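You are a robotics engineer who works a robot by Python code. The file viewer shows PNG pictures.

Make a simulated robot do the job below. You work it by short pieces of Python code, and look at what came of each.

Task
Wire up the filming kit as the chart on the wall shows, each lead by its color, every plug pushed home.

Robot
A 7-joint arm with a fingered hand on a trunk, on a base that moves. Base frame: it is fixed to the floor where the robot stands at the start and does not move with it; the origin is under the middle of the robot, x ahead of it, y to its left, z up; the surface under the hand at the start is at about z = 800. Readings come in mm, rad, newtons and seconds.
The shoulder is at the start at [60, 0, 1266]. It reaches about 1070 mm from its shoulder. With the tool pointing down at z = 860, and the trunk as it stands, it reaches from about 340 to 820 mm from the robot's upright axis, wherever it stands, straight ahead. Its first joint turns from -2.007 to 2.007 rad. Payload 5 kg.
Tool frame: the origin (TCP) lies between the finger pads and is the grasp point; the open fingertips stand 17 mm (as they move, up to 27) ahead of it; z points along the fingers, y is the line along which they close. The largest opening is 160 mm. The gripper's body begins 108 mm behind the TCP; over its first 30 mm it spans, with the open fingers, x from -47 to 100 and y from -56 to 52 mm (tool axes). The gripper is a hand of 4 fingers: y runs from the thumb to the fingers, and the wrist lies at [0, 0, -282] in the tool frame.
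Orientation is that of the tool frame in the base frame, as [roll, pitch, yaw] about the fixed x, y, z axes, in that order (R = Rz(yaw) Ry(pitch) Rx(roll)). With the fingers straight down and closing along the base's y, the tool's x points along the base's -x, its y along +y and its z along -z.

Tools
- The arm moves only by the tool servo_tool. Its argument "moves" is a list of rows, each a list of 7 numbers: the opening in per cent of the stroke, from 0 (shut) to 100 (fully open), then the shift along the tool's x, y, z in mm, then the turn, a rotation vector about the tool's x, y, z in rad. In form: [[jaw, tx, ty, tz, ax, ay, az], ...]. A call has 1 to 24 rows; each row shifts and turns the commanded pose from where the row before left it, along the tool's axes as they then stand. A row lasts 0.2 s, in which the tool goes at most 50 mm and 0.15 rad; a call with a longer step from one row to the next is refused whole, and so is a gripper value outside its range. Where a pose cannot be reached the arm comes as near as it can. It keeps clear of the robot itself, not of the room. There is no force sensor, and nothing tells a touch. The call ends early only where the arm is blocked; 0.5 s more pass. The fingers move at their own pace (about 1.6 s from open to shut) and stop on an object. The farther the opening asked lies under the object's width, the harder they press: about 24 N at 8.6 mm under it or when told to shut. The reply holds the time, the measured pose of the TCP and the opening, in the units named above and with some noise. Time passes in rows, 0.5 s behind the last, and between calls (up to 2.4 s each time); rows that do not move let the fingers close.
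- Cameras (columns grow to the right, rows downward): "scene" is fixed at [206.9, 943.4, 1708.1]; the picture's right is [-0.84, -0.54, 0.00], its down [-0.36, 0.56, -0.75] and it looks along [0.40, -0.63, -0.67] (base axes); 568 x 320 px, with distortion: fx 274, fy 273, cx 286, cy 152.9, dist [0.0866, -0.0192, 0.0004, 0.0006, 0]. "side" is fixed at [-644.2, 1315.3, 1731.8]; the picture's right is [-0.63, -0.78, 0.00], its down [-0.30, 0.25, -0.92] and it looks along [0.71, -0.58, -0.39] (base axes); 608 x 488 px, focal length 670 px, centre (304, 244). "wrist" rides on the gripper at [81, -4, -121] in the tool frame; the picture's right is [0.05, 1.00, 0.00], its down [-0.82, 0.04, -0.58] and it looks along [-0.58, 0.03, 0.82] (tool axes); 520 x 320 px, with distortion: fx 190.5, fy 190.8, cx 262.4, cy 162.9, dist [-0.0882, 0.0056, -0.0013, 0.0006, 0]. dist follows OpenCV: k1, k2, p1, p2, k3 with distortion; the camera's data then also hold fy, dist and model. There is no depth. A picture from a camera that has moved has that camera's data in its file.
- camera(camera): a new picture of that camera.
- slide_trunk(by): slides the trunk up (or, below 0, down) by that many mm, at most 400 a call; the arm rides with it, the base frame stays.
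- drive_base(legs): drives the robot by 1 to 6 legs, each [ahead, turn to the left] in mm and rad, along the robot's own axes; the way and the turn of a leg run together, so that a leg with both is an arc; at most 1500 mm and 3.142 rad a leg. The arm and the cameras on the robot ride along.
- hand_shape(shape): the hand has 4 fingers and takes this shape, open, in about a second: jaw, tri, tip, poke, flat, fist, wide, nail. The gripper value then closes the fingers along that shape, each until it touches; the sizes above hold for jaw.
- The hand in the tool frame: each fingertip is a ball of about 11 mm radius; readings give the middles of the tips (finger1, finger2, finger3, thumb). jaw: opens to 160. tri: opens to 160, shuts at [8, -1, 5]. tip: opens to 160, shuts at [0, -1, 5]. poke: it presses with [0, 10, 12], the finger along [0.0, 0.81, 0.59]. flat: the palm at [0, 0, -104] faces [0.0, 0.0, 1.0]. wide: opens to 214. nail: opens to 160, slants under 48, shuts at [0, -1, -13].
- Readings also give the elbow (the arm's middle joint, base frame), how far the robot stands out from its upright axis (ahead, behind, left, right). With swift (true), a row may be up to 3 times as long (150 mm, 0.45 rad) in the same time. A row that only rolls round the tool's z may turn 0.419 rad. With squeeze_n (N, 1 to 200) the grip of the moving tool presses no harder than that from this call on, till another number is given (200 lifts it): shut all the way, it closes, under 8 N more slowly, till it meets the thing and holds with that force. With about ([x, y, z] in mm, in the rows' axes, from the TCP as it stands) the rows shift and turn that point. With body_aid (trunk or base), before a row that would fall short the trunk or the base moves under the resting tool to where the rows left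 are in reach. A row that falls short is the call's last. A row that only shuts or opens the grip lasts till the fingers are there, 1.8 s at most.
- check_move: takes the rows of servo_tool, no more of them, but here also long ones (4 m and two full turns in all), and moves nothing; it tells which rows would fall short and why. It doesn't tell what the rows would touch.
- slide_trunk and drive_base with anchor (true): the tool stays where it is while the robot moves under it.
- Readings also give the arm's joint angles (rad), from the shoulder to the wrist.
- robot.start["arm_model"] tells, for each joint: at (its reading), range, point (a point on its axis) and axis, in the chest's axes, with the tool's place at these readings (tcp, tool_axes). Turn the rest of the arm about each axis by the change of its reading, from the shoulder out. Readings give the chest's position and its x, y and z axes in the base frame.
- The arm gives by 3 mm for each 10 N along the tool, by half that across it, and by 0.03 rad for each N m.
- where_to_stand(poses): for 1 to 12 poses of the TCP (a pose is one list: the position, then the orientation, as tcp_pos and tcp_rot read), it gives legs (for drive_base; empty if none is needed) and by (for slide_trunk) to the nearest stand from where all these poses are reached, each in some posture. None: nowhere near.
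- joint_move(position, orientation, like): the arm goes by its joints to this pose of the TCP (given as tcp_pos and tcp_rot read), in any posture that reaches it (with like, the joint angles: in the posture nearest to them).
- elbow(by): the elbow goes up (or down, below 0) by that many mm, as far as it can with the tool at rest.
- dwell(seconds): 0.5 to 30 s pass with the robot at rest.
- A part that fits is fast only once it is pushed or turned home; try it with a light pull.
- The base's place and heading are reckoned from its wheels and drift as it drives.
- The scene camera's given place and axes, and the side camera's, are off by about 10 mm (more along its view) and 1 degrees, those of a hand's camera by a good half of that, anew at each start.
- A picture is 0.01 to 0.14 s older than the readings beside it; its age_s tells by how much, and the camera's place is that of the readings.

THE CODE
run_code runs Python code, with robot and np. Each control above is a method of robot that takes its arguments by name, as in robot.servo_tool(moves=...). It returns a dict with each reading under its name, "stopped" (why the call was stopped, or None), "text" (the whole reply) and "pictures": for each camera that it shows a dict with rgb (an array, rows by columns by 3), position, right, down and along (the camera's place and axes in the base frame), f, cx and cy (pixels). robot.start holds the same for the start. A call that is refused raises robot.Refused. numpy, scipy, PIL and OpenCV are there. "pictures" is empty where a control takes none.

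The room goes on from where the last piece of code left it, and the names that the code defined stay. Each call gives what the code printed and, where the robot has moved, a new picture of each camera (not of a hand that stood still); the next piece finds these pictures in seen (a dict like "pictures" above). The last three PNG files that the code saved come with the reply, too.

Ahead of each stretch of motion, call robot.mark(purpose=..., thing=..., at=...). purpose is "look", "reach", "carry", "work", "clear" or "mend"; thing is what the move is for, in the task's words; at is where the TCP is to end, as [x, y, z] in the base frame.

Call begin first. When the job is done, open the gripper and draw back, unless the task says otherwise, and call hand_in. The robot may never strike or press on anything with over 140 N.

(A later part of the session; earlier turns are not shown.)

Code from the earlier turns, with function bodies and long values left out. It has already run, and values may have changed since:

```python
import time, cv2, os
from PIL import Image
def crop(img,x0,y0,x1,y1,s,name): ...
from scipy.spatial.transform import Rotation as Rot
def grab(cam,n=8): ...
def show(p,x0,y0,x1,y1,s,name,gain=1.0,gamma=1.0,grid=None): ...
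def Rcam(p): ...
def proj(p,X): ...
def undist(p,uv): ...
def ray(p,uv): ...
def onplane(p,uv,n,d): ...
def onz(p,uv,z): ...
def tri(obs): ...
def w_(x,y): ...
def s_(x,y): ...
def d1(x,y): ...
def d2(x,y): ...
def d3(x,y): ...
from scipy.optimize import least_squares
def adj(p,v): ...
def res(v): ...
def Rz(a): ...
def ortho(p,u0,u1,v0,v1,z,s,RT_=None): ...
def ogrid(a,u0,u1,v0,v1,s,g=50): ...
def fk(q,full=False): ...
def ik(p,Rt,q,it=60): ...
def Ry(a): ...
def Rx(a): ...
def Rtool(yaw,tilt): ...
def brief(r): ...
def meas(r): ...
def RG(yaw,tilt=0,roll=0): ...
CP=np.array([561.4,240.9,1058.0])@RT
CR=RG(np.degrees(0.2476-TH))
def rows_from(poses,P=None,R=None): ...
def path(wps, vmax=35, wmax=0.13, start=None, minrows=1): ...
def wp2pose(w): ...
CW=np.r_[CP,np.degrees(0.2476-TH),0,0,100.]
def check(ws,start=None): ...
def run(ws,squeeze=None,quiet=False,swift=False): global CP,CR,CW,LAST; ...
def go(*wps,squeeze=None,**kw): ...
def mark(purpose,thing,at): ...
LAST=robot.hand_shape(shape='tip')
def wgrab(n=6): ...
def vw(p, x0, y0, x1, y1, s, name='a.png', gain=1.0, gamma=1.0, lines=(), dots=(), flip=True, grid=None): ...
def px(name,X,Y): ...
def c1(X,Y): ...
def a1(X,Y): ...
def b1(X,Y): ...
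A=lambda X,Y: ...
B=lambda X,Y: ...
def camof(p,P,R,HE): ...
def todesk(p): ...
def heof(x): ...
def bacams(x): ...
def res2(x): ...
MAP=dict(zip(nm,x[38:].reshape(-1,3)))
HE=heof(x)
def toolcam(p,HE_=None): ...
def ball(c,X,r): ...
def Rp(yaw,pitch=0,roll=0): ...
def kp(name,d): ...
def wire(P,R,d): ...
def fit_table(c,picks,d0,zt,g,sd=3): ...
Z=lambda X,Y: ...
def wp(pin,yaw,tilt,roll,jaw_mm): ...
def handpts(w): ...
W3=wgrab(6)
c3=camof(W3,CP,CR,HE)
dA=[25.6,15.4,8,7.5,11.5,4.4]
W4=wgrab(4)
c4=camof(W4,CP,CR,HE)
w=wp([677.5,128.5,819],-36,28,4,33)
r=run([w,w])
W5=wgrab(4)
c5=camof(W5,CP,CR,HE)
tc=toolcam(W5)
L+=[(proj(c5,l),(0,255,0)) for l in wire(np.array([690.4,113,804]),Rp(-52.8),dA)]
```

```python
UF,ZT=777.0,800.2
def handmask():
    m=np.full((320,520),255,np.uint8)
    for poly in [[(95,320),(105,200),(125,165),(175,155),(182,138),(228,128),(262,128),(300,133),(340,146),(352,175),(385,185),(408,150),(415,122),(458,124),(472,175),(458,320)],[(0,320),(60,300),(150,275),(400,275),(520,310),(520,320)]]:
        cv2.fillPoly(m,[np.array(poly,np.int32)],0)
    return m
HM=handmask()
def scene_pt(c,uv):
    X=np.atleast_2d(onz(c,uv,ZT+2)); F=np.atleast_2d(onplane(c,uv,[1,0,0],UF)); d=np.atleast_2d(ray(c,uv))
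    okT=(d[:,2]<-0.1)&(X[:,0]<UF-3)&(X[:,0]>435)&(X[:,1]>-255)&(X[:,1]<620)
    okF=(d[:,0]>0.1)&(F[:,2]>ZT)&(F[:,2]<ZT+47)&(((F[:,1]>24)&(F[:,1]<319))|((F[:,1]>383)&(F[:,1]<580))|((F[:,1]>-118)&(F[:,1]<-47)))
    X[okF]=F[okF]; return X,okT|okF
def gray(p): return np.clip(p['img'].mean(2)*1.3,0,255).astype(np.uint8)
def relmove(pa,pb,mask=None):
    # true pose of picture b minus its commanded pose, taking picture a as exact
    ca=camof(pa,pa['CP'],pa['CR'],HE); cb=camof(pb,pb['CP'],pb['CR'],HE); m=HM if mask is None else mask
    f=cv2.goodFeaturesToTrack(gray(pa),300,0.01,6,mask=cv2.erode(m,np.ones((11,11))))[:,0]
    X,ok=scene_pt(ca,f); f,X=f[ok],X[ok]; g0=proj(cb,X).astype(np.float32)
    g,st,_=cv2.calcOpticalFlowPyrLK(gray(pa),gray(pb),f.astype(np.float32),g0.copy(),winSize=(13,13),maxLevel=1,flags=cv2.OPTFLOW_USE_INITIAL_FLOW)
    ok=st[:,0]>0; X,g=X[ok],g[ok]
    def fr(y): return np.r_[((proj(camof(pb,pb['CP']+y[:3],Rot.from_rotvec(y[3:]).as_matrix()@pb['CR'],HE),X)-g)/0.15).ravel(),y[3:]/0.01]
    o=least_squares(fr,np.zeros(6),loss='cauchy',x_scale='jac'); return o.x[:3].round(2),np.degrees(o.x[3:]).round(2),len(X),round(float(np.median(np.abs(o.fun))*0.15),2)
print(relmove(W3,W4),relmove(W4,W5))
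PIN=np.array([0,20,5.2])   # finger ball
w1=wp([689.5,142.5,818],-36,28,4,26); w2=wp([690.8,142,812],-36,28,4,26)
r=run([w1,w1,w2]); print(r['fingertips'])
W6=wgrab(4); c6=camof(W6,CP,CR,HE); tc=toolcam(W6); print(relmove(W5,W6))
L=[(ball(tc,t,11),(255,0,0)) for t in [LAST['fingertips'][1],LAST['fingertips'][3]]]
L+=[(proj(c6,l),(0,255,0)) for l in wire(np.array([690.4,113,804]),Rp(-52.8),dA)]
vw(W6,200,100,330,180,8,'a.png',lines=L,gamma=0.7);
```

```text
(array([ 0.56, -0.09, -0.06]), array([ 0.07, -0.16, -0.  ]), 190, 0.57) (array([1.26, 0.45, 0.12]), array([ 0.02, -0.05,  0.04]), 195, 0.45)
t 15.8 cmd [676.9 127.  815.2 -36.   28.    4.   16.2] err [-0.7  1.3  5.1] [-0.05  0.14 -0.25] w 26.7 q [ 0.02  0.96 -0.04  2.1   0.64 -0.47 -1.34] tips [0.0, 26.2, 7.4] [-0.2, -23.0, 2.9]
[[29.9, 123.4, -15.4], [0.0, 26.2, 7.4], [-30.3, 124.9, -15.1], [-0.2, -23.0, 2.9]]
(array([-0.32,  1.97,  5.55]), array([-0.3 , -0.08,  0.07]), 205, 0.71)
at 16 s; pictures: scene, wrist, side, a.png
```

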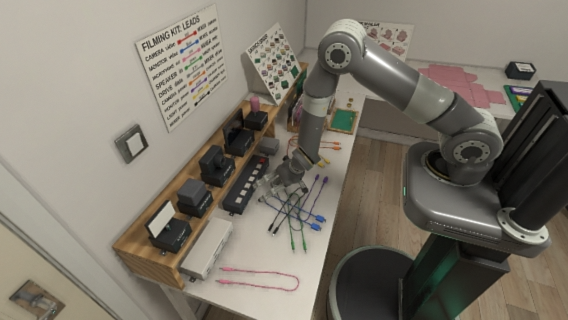

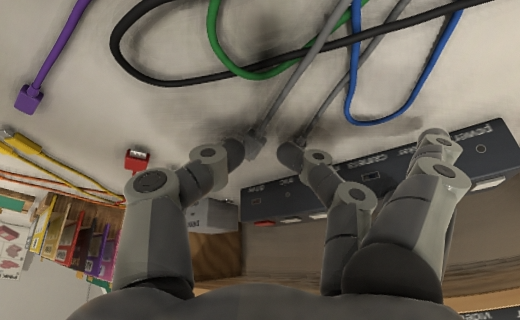

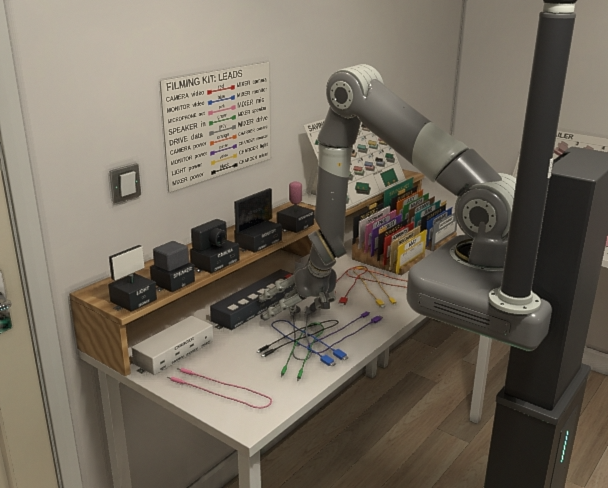

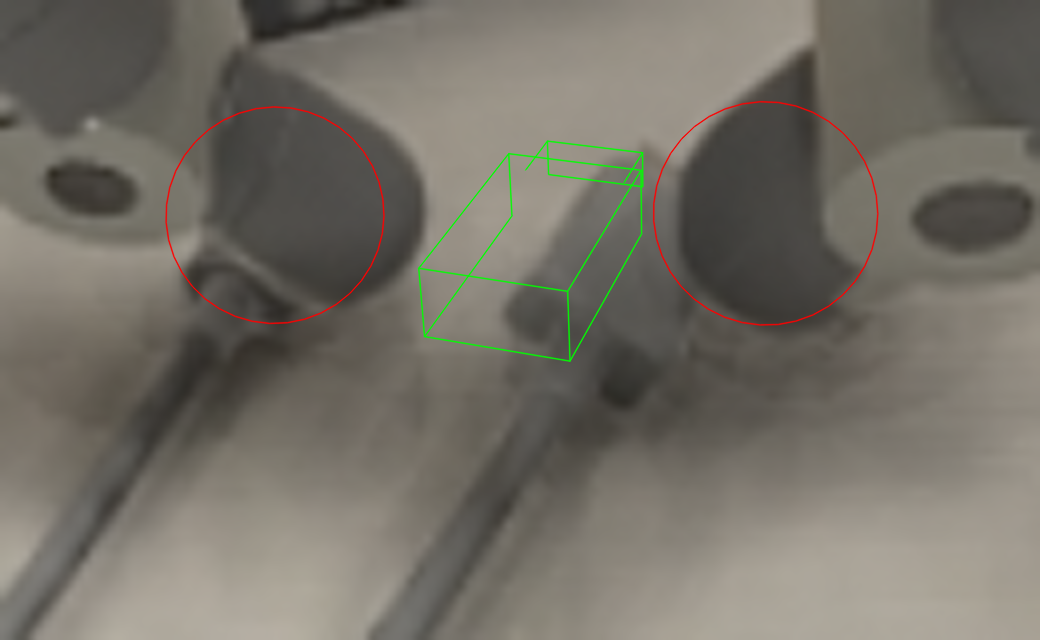

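```python
mark('mend','gray lead, big plug',[677,127,826])
w=wp([690.8,142,824],-36,28,4,26)
r=run([w,w]); print(r['fingertips'])
W7=wgrab(6); c7=camof(W7,CP,CR,HE); tc=toolcam(W7); print(relmove(W5,W7))
L=[(ball(tc,t,11),(255,0,0)) for t in [LAST['fingertips'][1],LAST['fingertips'][3]]]
L+=[(proj(c7,l),(0,255,0)) for l in wire(np.array([690.4,113,804]),Rp(-52.8),dA)]
vw(W7,210,100,320,180,10,'a.png',lines=L,gamma=0.7);
```

```text
t 17.2 cmd [676.9 127.  827.2 -36.   28.    4.   16.2] err [-1.1  1.1 -0.1] [0.18 0.1  0.2 ] w 25.5 q [ 0.02  0.94 -0.04  2.11  0.62 -0.46 -1.35] tips [0.3, 23.6, 6.8] [-0.4, -25.6, 3.9]
[[30.5, 125.0, -15.1], [0.3, 23.6, 6.8], [-30.3, 124.9, -15.1], [-0.4, -25.6, 3.9]]
(array([-0.12,  0.95, -0.01]), array([-0.08, -0.02,  0.34]), 195, 0.55)
at 17 s; pictures: scene, wrist, side, a.png
```

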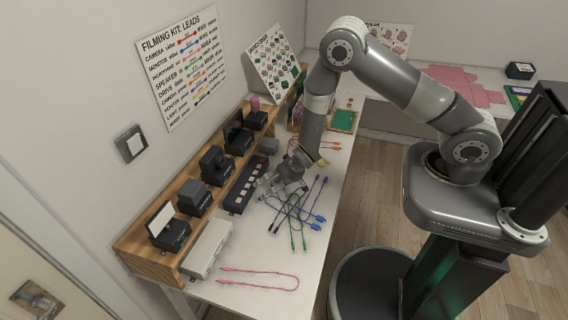

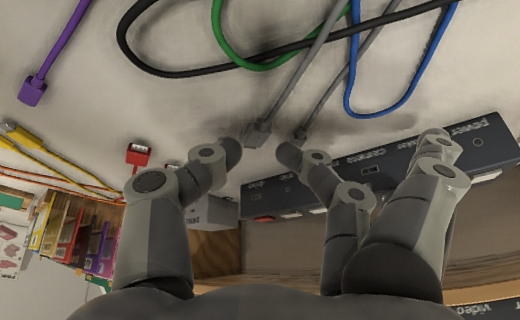

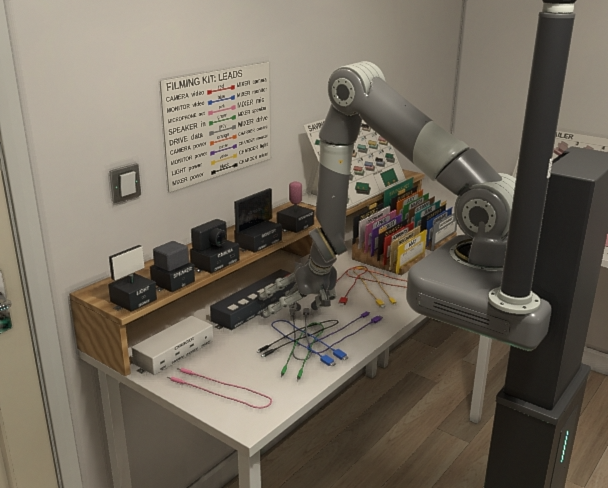

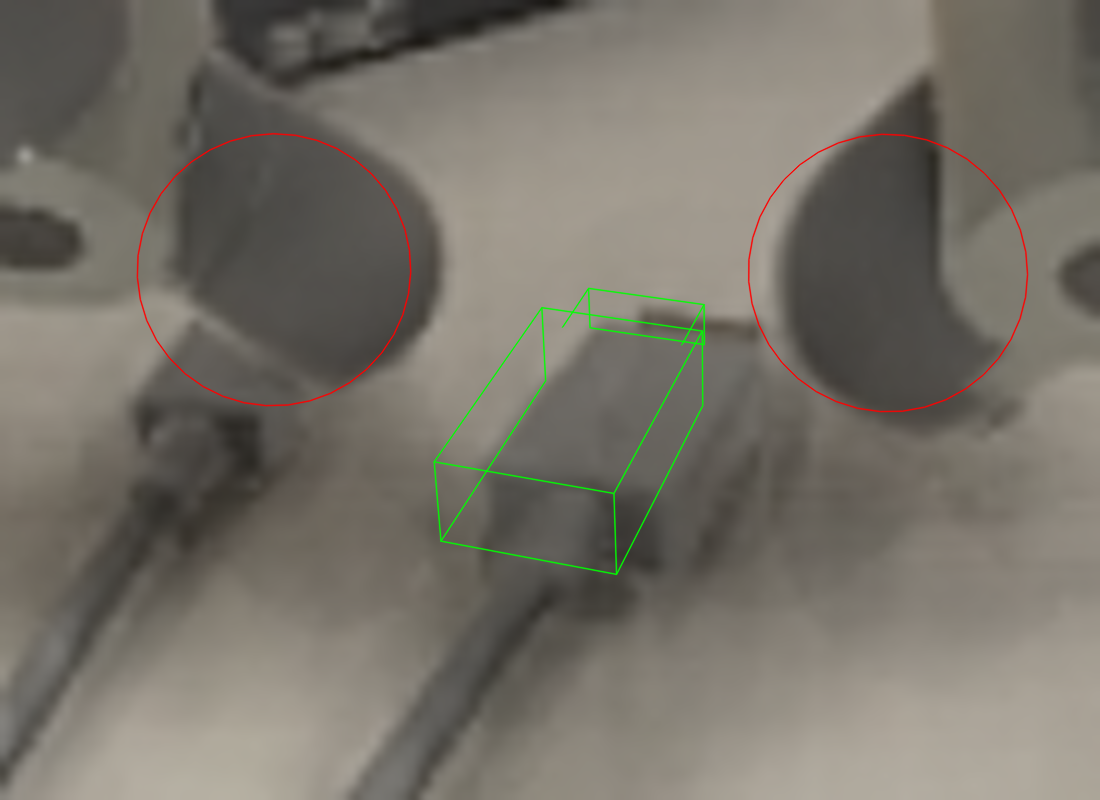

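```python
A=lambda X,Y: px('a',X,Y)
pk={'rlt':A(490,480),'rrt':A(657,503),'rrb':A(659,569),'rlb':A(492,548),'flt':A(593,326),'frt':A(759,343),'tlt':A(638,306),'trt':A(757,324)}
y,c_=fit_table(c7,pk,np.array([26,16,8,7.5,11.5,4.4]),ZT,[688,110,-52],sd=np.array([2,1,1,2,1,.3])); print(y.round(1),c_); yA=y
pk={'rlt':A(135,408),'rrt':A(260,420),'rrb':A(260,480)}
y,c_=fit_table(c7,pk,np.array([24,11.5,7,6,8,2.5]),ZT,[720,132,-46],sd=np.array([.1,1,1,2,1,.3])); print(y.round(1),c_)
print('C rear right',np.array([y[0],y[1],804])+Rp(y[2])@kp('rrt',y[3:]))
for k in ['rlt','rrt','flt','frt']: print(k,(np.array([yA[0],yA[1],804])+Rp(yA[2])@kp(k,yA[3:])).round(1))
print('finger',CP+CR@np.array([0,21.2,6]),'thumb',CP+CR@np.array([0,-28,4]))
```

```text
[686.6 109.7 -54.9  25.3  14.8   6.8   6.1  11.7   4.3] 20.047500450399895
[718.3 133.1 -45.9  24.   11.4   6.3   6.    8.    2.5] 2.095077565177787
C rear right [697.517 146.427 807.151]
rlt [678.1 134.7 807.4]
rrt [666.  126.2 807.4]
flt [692.7 114.  807.4]
frt [680.6 105.5 807.4]
finger [691.836 142.788 823.379] thumb [662.156 103.533 821.709]
at 17 s; pictures: none, as the robot has not moved
```

```python
mark('reach','gray lead, big plug',[674,124,815])
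PIN=np.array([0,21.2,6.0])
w1=wp([688.0,140.0,821],-36,28,4,26); w2=wp([688.0,140.0,813],-36,28,4,26)
r=run([w1,w2]); print(r['fingertips'])
W8=wgrab(4); c8=camof(W8,CP,CR,HE); print(relmove(W7,W8))
L=[(ball(tc,t,11),(255,0,0)) for t in [LAST['fingertips'][1],LAST['fingertips'][3]]]
L+=[(proj(c8,l),(0,255,0)) for l in wire(np.array([686.6,109.7,803.6]),Rp(-54.9),yA[3:])]
vw(W8,210,100,320,180,10,'a.png',lines=L,gamma=0.7);
```

```text
t 18.1 cmd [673.1 124.2 816.8 -36.   28.    4.   16.2] err [-0.8 -2.7  4.2] [-0.24  0.14  0.24] w 26.2 q [ 0.03  0.96 -0.04  2.11  0.62 -0.48 -1.34] tips [0.3, 23.6, 6.8] [-0.3, -24.4, 3.2]
[[30.5, 125.0, -15.1], [0.3, 23.6, 6.8], [-30.3, 124.9, -15.1], [-0.3, -24.4, 3.2]]
(array([-0.01, -1.68,  4.14]), array([-0.42, -0.14,  0.16]), 190, 0.78)
at 18 s; pictures: scene, wrist, side, a.png
```

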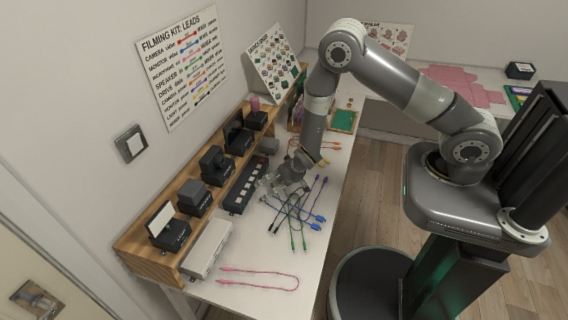

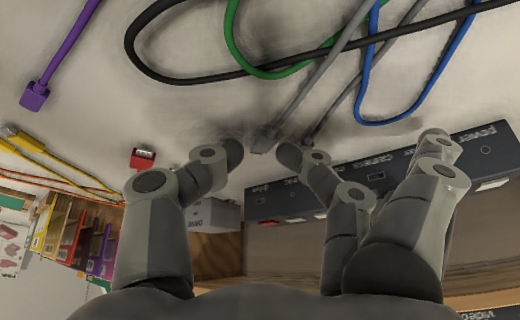

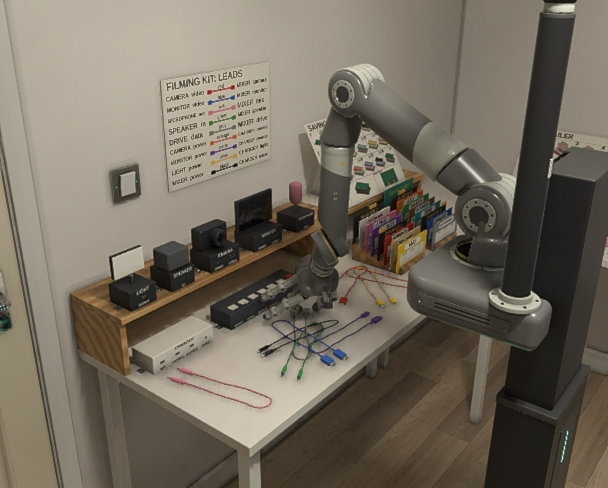

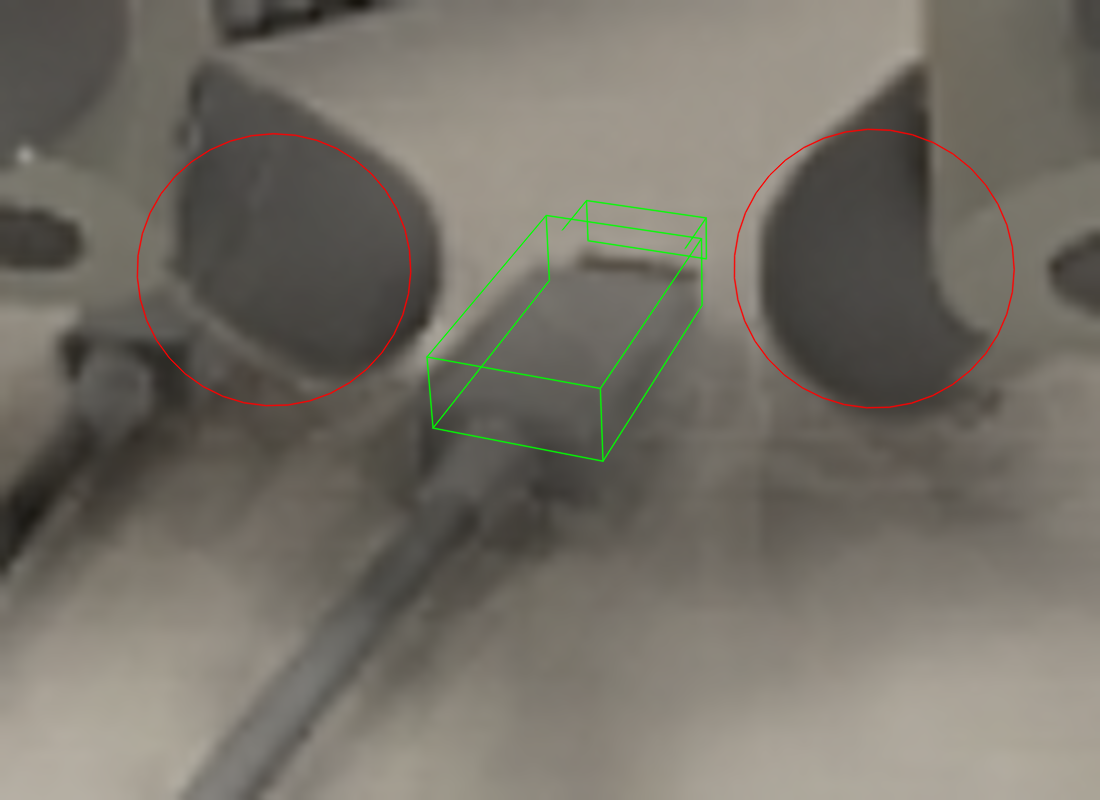

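```python
PIN=np.array([0,-28,4.0])
th=CP+CR@PIN; print(th)
d=np.array([0.575,-0.818,0])
w1=wp([th[0],th[1]-1,817.5],-36,28,3,26); w2=wp(np.r_[th[:2]+4*d[:2]+[0,-1],816.5],-36,28,0,26); print(handpts(w2))
r=run([w1,w2]); print(r['fingertips'])
W9=wgrab(4); c9=camof(W9,CP,CR,HE); print(relmove(W7,W9))
L=[(proj(c9,l),(0,255,0)) for l in wire(np.array([686.6,109.7,803.6]),Rp(-54.9),yA[3:])]
vw(W9,210,100,320,180,10,'a.png',lines=L,gamma=0.7);
```

```text
[658.319 100.746 811.33 ]
{'fing': array([691.4, 137.2, 814.7]), 'thumb': array([662.4,  98.9, 816.5]), 'sp_front': array([764.4, 207.1, 845.8]), 'sp_rear': array([720.8, 238.8, 817.2]), 'cam': array([563.1, 201.9, 868.4])}
t 19.0 cmd [675.6 120.2 820.  -36.   28.    0.   16.2] err [-0.4 -1.2  1.2] [ 0.08 -0.29 -0.01] w 24.1 q [-0.08  0.96 -0.12  2.08  0.7  -0.41 -1.4 ] tips [0.3, 23.6, 6.8] [0.0, -26.1, 5.7]
[[30.5, 125.0, -15.1], [0.3, 23.6, 6.8], [-29.0, 125.5, -16.2], [0.0, -26.1, 5.7]]
(array([-0.89, -0.42,  0.68]), array([ 0.06, -0.49,  0.05]), 189, 0.78)
at 19 s; pictures: scene, wrist, side, a.png
```

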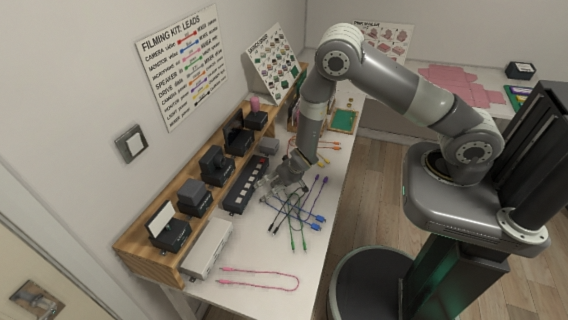

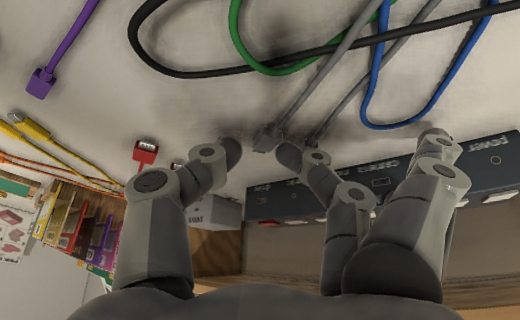

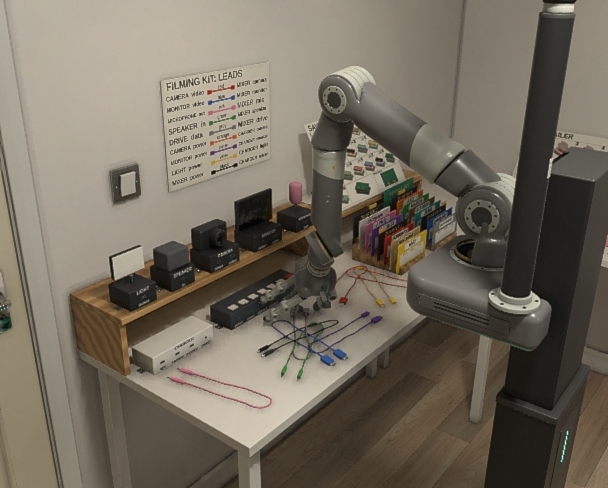

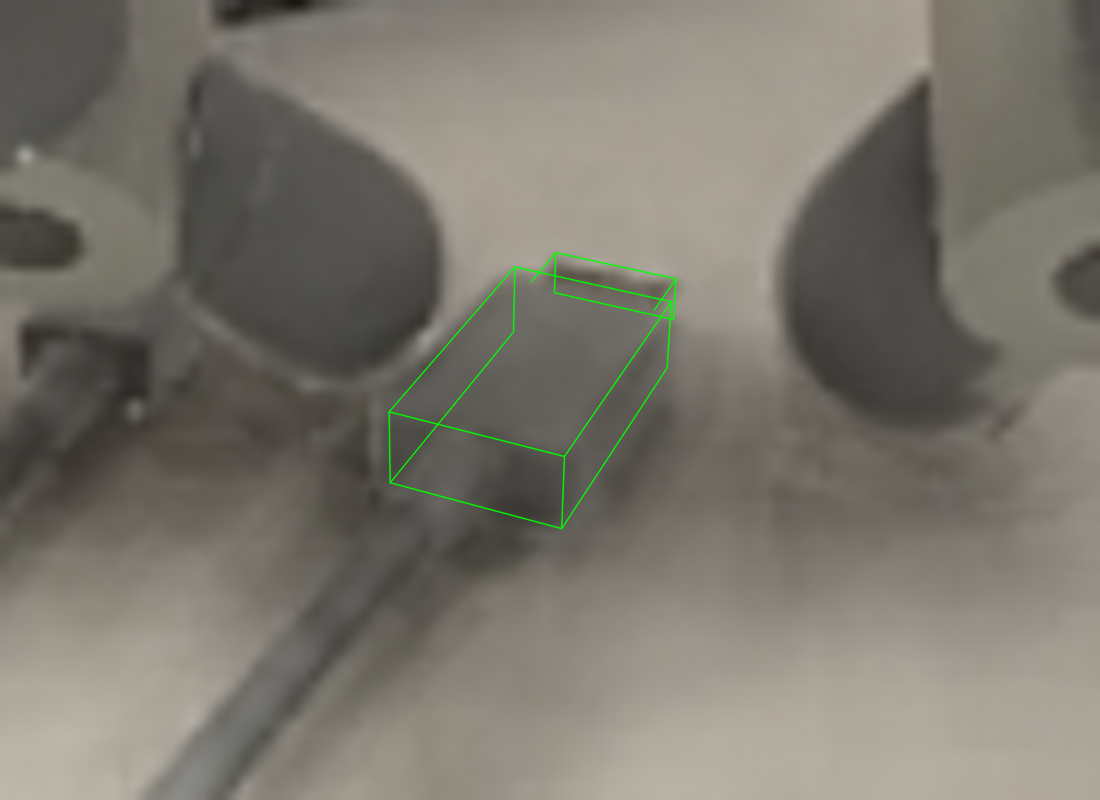

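```python
PIN=np.array([0,-28,4.5])
th=CP+CR@PIN; print(th)
w1=wp([th[0]-6,th[1]-3,817.0],-36,23,0,26); w2=wp([th[0]-6.5,th[1]-3,814.8],-36,23,-1,26); print(handpts(w2))
r=run([w1,w2]); print(r['fingertips'])
W10=wgrab(3); print(relmove(W7,W10))
w3=w2.copy(); w3[6]=0
r=run([w3],squeeze=7); print(r['fingertips'])
W11=wgrab(4); print(relmove(W7,W11))
a=vw(W10,215,110,305,170,9,None,gamma=0.7); b=vw(W11,215,110,305,170,9,None,gamma=0.7); Image.fromarray(np.hstack([a,b])).save('a.png')
```

```text
[660.809  96.336 816.059]
{'fing': array([684.7, 134.2, 812.5]), 'thumb': array([655.9,  95.9, 815.2]), 'sp_front': array([760.2, 203. , 840.2]), 'sp_rear': array([714.6, 235.7, 816.4]), 'cam': array([561.4, 196.8, 878.8])}
t 19.9 cmd [669.4 117.1 818.5 -36.   23.   -1.   16.2] err [0.9 0.4 1.6] [ 0.08 -0.1  -0.1 ] w 24.8 q [-0.1   0.96 -0.18  2.04  0.68 -0.23 -1.48] tips [-0.2, 22.8, 6.2] [0.4, -26.1, 3.8]
[[30.5, 125.0, -15.1], [-0.2, 22.8, 6.2], [-30.6, 124.4, -13.7], [0.4, -26.1, 3.8]]
(array([ 0.77, -0.78,  1.25]), array([ 0.05, -0.2 , -0.24]), 190, 1.27)
t 20.9 cmd [669.4 117.1 818.5 -36.   23.   -1.    0. ] err [-1.9 -0.5  1.6] [-0.09  0.02 -0.08] w 12.6 q [-0.1   0.96 -0.18  2.05  0.68 -0.22 -1.48] tips [-0.3, 16.6, 7.3] [0.6, -20.5, 3.7]
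[[30.5, 125.0, -15.1], [-0.3, 16.6, 7.3], [-30.6, 124.4, -13.7], [0.6, -20.5, 3.7]]
(array([ 0.25, -0.95,  1.4 ]), array([-0.22, -0.  , -0.43]), 187, 1.22)
at 21 s; pictures: scene, wrist, side, a.png
```

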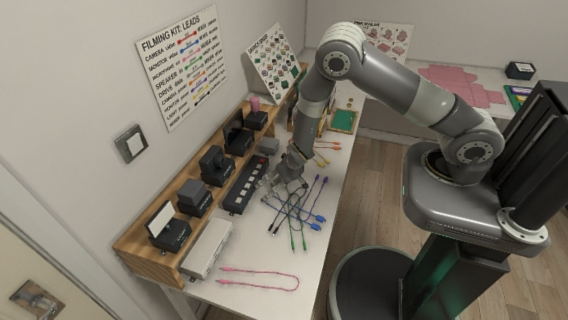

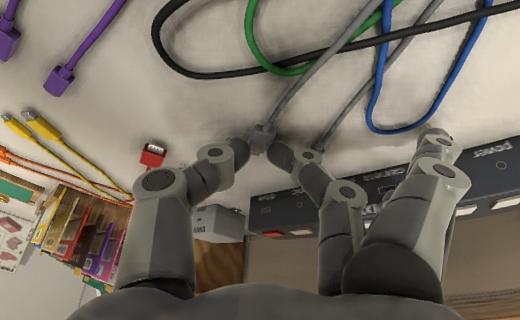

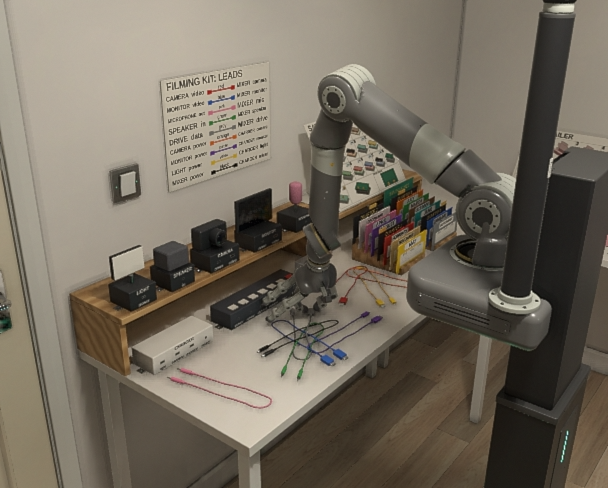

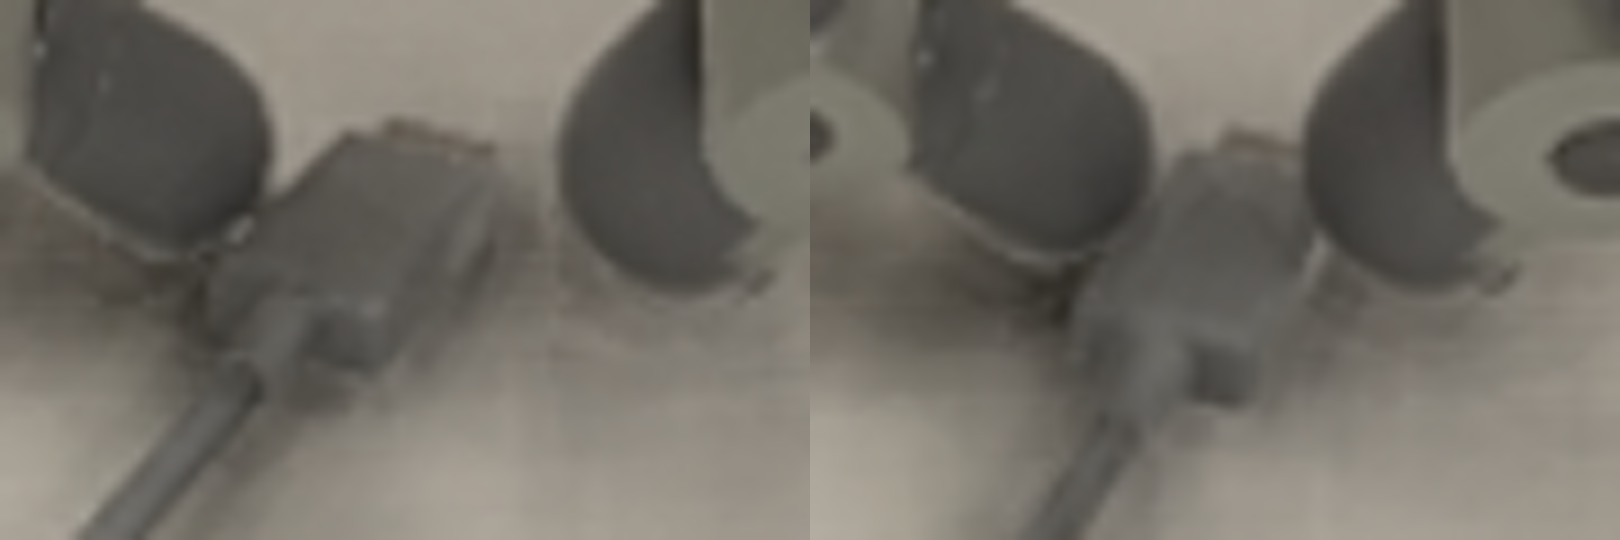

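```python
mark('carry','gray lead, big plug',[750,53,833])
w=CW.copy(); w1=w.copy(); w1[2]+=6; w2=w.copy(); w2[2]+=14; w2[0]-=2; w3=w2.copy(); w3[2]+=8
r=run([w1,w2,w3]); print(r['fingertips'])
W12=wgrab(4)
a=vw(W11,215,100,305,170,9,None,gamma=0.7); b=vw(W12,215,100,305,170,9,None,gamma=0.7); Image.fromarray(np.hstack([a,b])).save('a.png')
```

```text
t 22.3 cmd [667.4 117.1 840.5 -36.   23.   -1.    0. ] err [0.  1.  1.1] [ 0.03  0.01 -0.26] w 0.1 q [-0.12  0.9  -0.2   2.08  0.67 -0.19 -1.48] tips [0.1, 9.1, 7.1] [0.5, -13.4, 4.2]
[[29.9, 123.1, -13.5], [0.1, 9.1, 7.1], [-30.4, 122.3, -13.9], [0.5, -13.4, 4.2]]
at 22 s; pictures: scene, wrist, side, a.png
```

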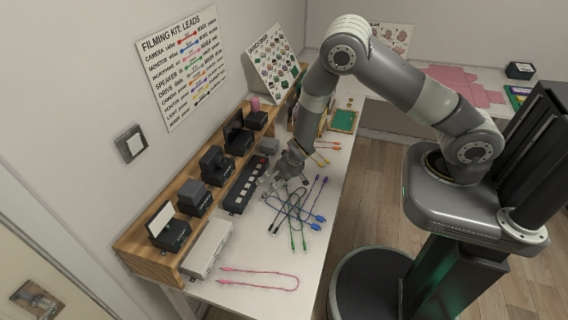

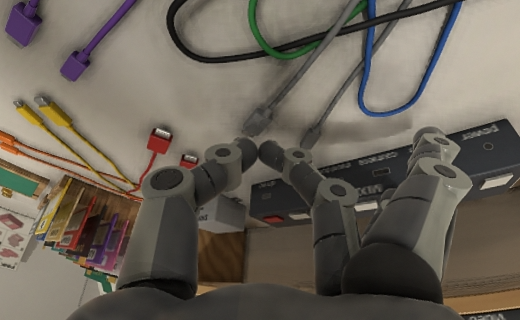

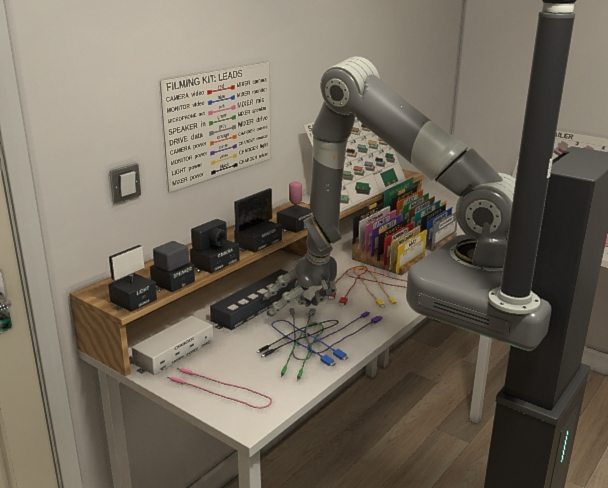

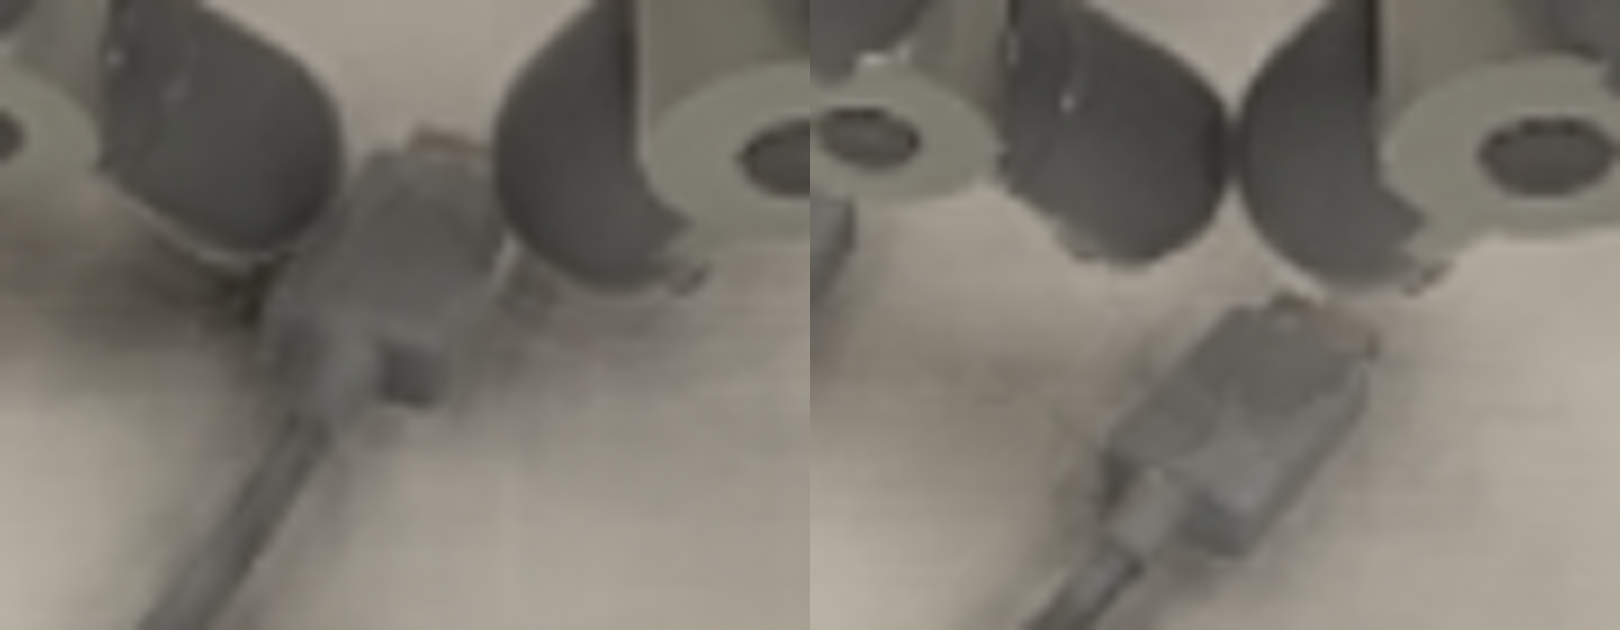

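```python
c12=camof(W12,CP,CR,HE)
vw(W12,230,90,330,160,12,'a.png',gamma=0.7);
```

```text
at 22 s; pictures: a.png
```

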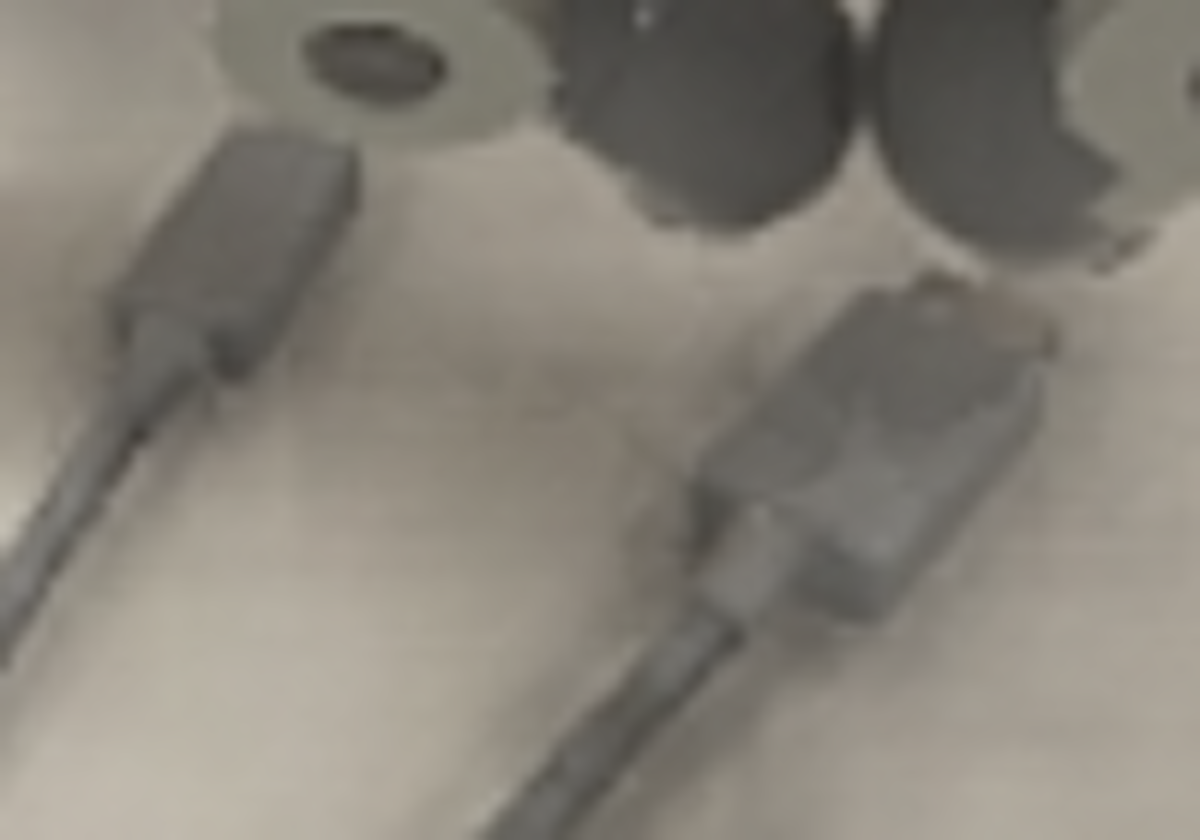

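```python
pk={'rlt':A(688,478),'rrt':A(888,562),'rrb':A(880,625),'rlb':A(686,545),'flt':A(858,285),'frt':A(1048,355),'tlt':A(925,272),'trt':A(1062,325)}
y,c_=fit_table(c12,pk,np.array([26,16,8,7.5,11.5,4.4]),ZT,[683,108,-52],sd=np.array([2,1,1,2,1,.3])); print(y.round(1),c_); yA=y
pk={'rlt':A(108,300),'rrt':A(255,325),'rrb':A(248,382),'flt':A(228,127),'frt':A(362,148)}
y,c_=fit_table(c12,pk,np.array([24,11.5,7,6,8,2.5]),ZT,[720,132,-46],sd=np.array([2,1,1,2,1,.3])); print(y.round(1),c_); yC=y
pin=np.array([yA[0],yA[1],0])+Rp(yA[2])@[-18,0,0]; print(pin)
PIN=np.array([0,-3.3,0.0])
mark('mend','gray lead, big plug',[pin[0],pin[1],812])
LAST=robot.hand_shape(shape='nail')
w=wp([pin[0]-2,pin[1],833],-38,0,0,26)
ws=path([w],wmax=0.1); 
for k in ws: k[6]=w[6]
r=run(ws+[w]*5); print(r['fingertips'])
```

```text
[670.   99.2 -64.3  25.   16.    6.8   6.   12.1   4.1] 13.40707938030882
[718.9 133.1 -44.8  23.7  11.8   5.8   6.    8.    2.5] 4.735944499444231
[662.215 115.373   0.   ]
t 25.9 cmd [662.2 118.  833.  -38.    0.    0.   16.2] err [-0.1 -0.4 -0.4] [ 0.07 -0.06  0.32] w 28.2 q [-0.06  0.97 -0.3   1.81  0.46  0.53 -1.7 ] tips [0.1, 24.1, -11.7] [0.4, -26.3, -13.8]
[[29.8, 122.6, -13.3], [0.1, 24.1, -11.7], [-29.9, 124.6, -14.1], [0.4, -26.3, -13.8]]
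at 26 s; pictures: scene, wrist, side
```

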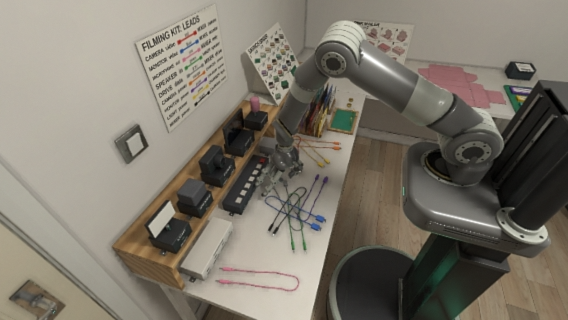

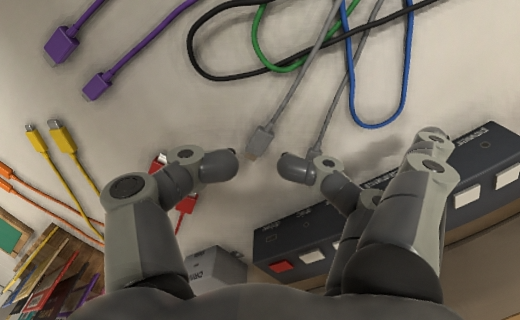

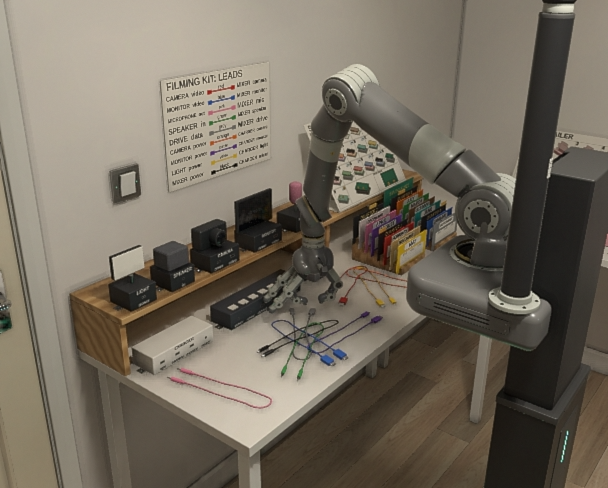

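```python
W13=wgrab(6); c13=camof(W13,CP,CR,HE)
L=[(ball(tc,t,11),(255,0,0)) for t in [LAST['fingertips'][1],LAST['fingertips'][3]]]
L+=[(proj(c13,l),(0,255,0)) for l in wire(np.array([yA[0],yA[1],803.6]),Rp(yA[2]),yA[3:])]
vw(W13,165,105,355,205,8,'a.png',gamma=0.7,lines=L);
D=grab('side',6); vw(D,255,225,355,320,10,'b.png',gamma=0.7,flip=False);
```

```text
at 26 s; pictures: a.png, b.png
```

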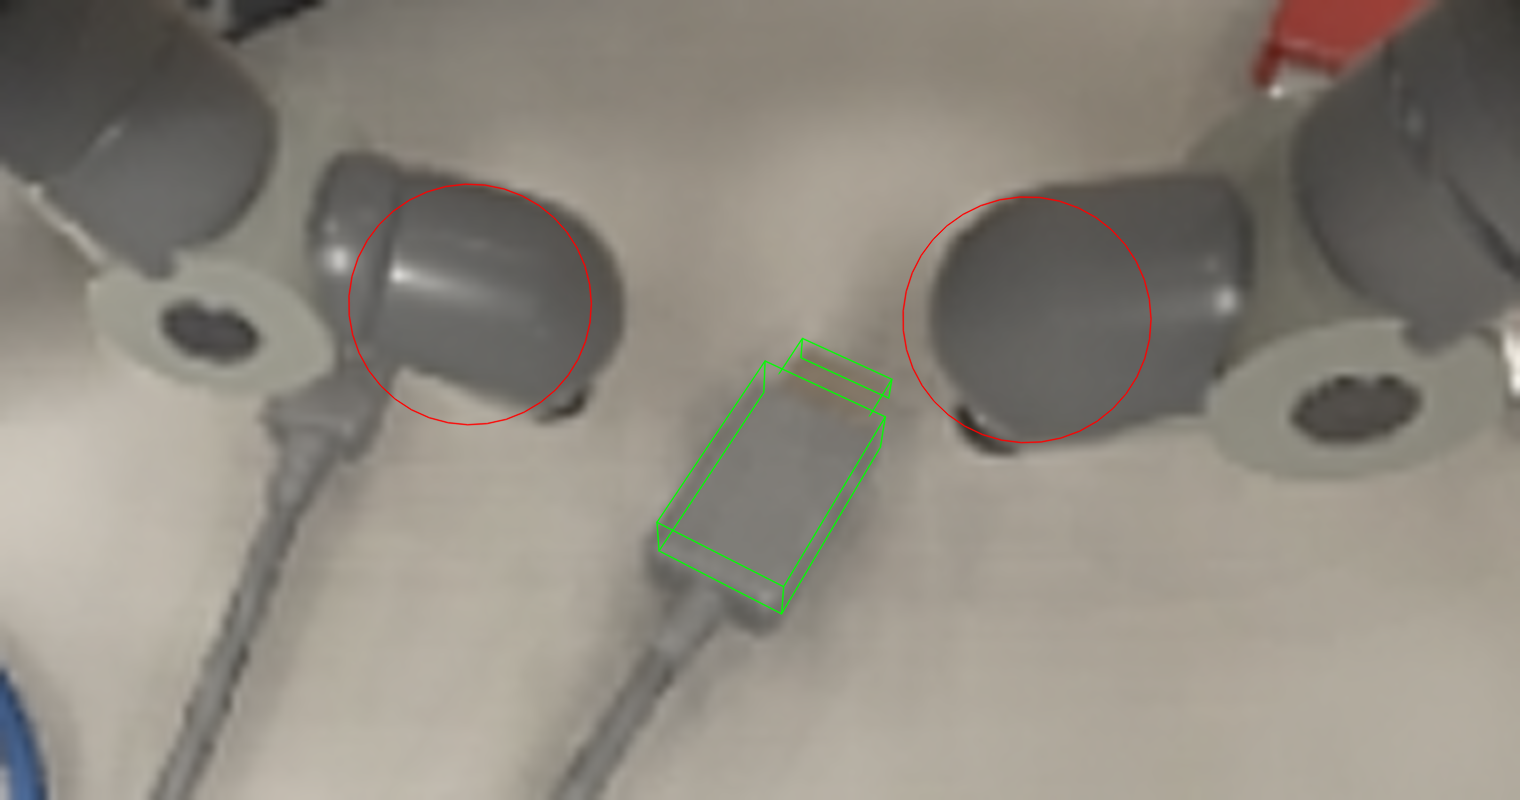

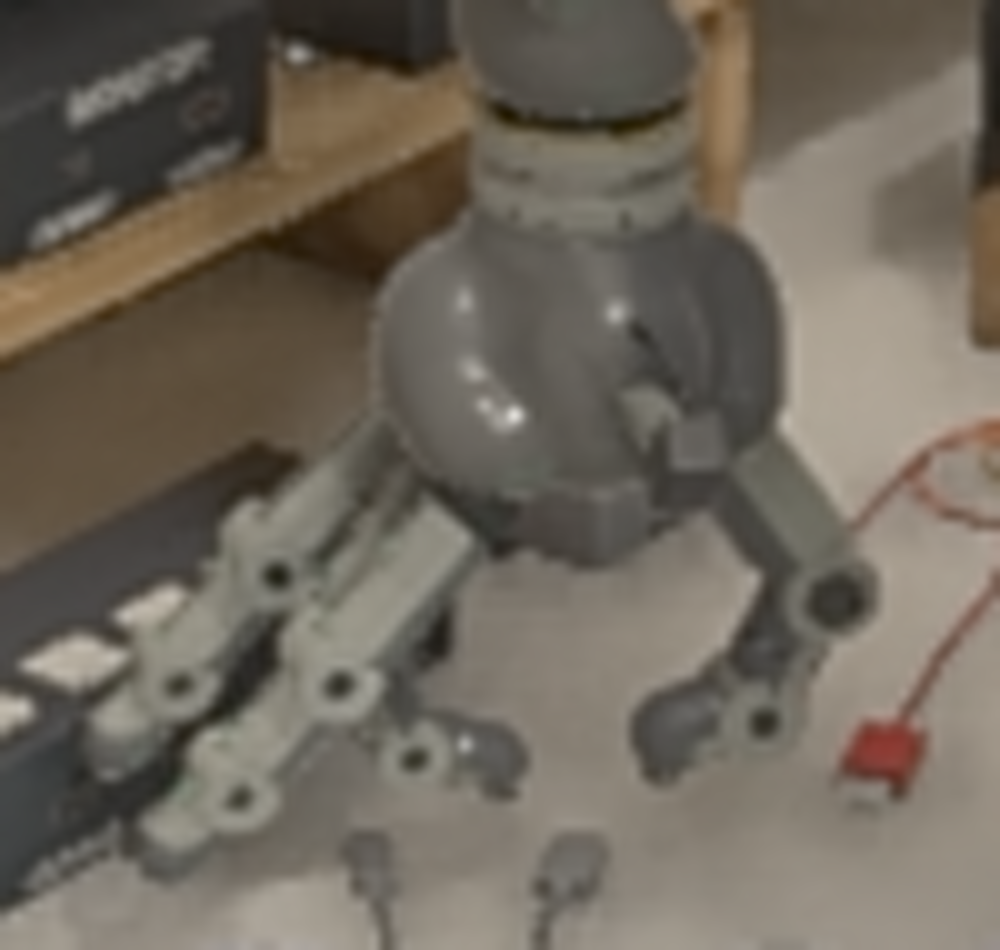

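```python
I3=np.eye(3)
def top(c,u0,u1,v0,v1,s,z=None,gamma=0.8):
    a=ortho(c,u0,u1,v0,v1,ZT+3 if z is None else z,s,I3); a=((a/255.)**gamma*255).astype(np.uint8)
    TOP[:]=[u1,v1,s]; return ogrid(a,u0,u1,v0,v1,s,20 if s>=3 else 50)
TOP=[0,0,1]
def tp(X): return (int(round((TOP[1]-X[1])*TOP[2])),int(round((TOP[0]-X[0])*TOP[2])))
def ft(X,Y): return np.array([TOP[0]-Y/TOP[2],TOP[1]-X/TOP[2]])
def foot(a,w,col=(255,0,0)):
    P,R,j=wp2pose(w); g=w[6]*0.8+11
    for q,rr in [([0,g-3,-12],11),([0,-g-3,-13],11),([0,g+22,-20],8),([0,-g-28,-20],8),([30,121,-13],11),([-30,121,-13],11)]:
        cv2.circle(a,tp(P+R@np.array(q)),int(rr*TOP[2]),col,1,cv2.LINE_AA)
a=top(c13,610,800,60,290,5)
foot(a,wp([661,114,800],-40,0,0,26)); foot(a,wp([661,114,800],-30,0,0,26),(0,0,255))
Image.fromarray(a).save('a.png')
pk={'rlt':A(648,545),'rrt':A(782,607),'flt':A(775,385),'frt':A(885,430)}
```

```text
at 26 s; pictures: a.png
```

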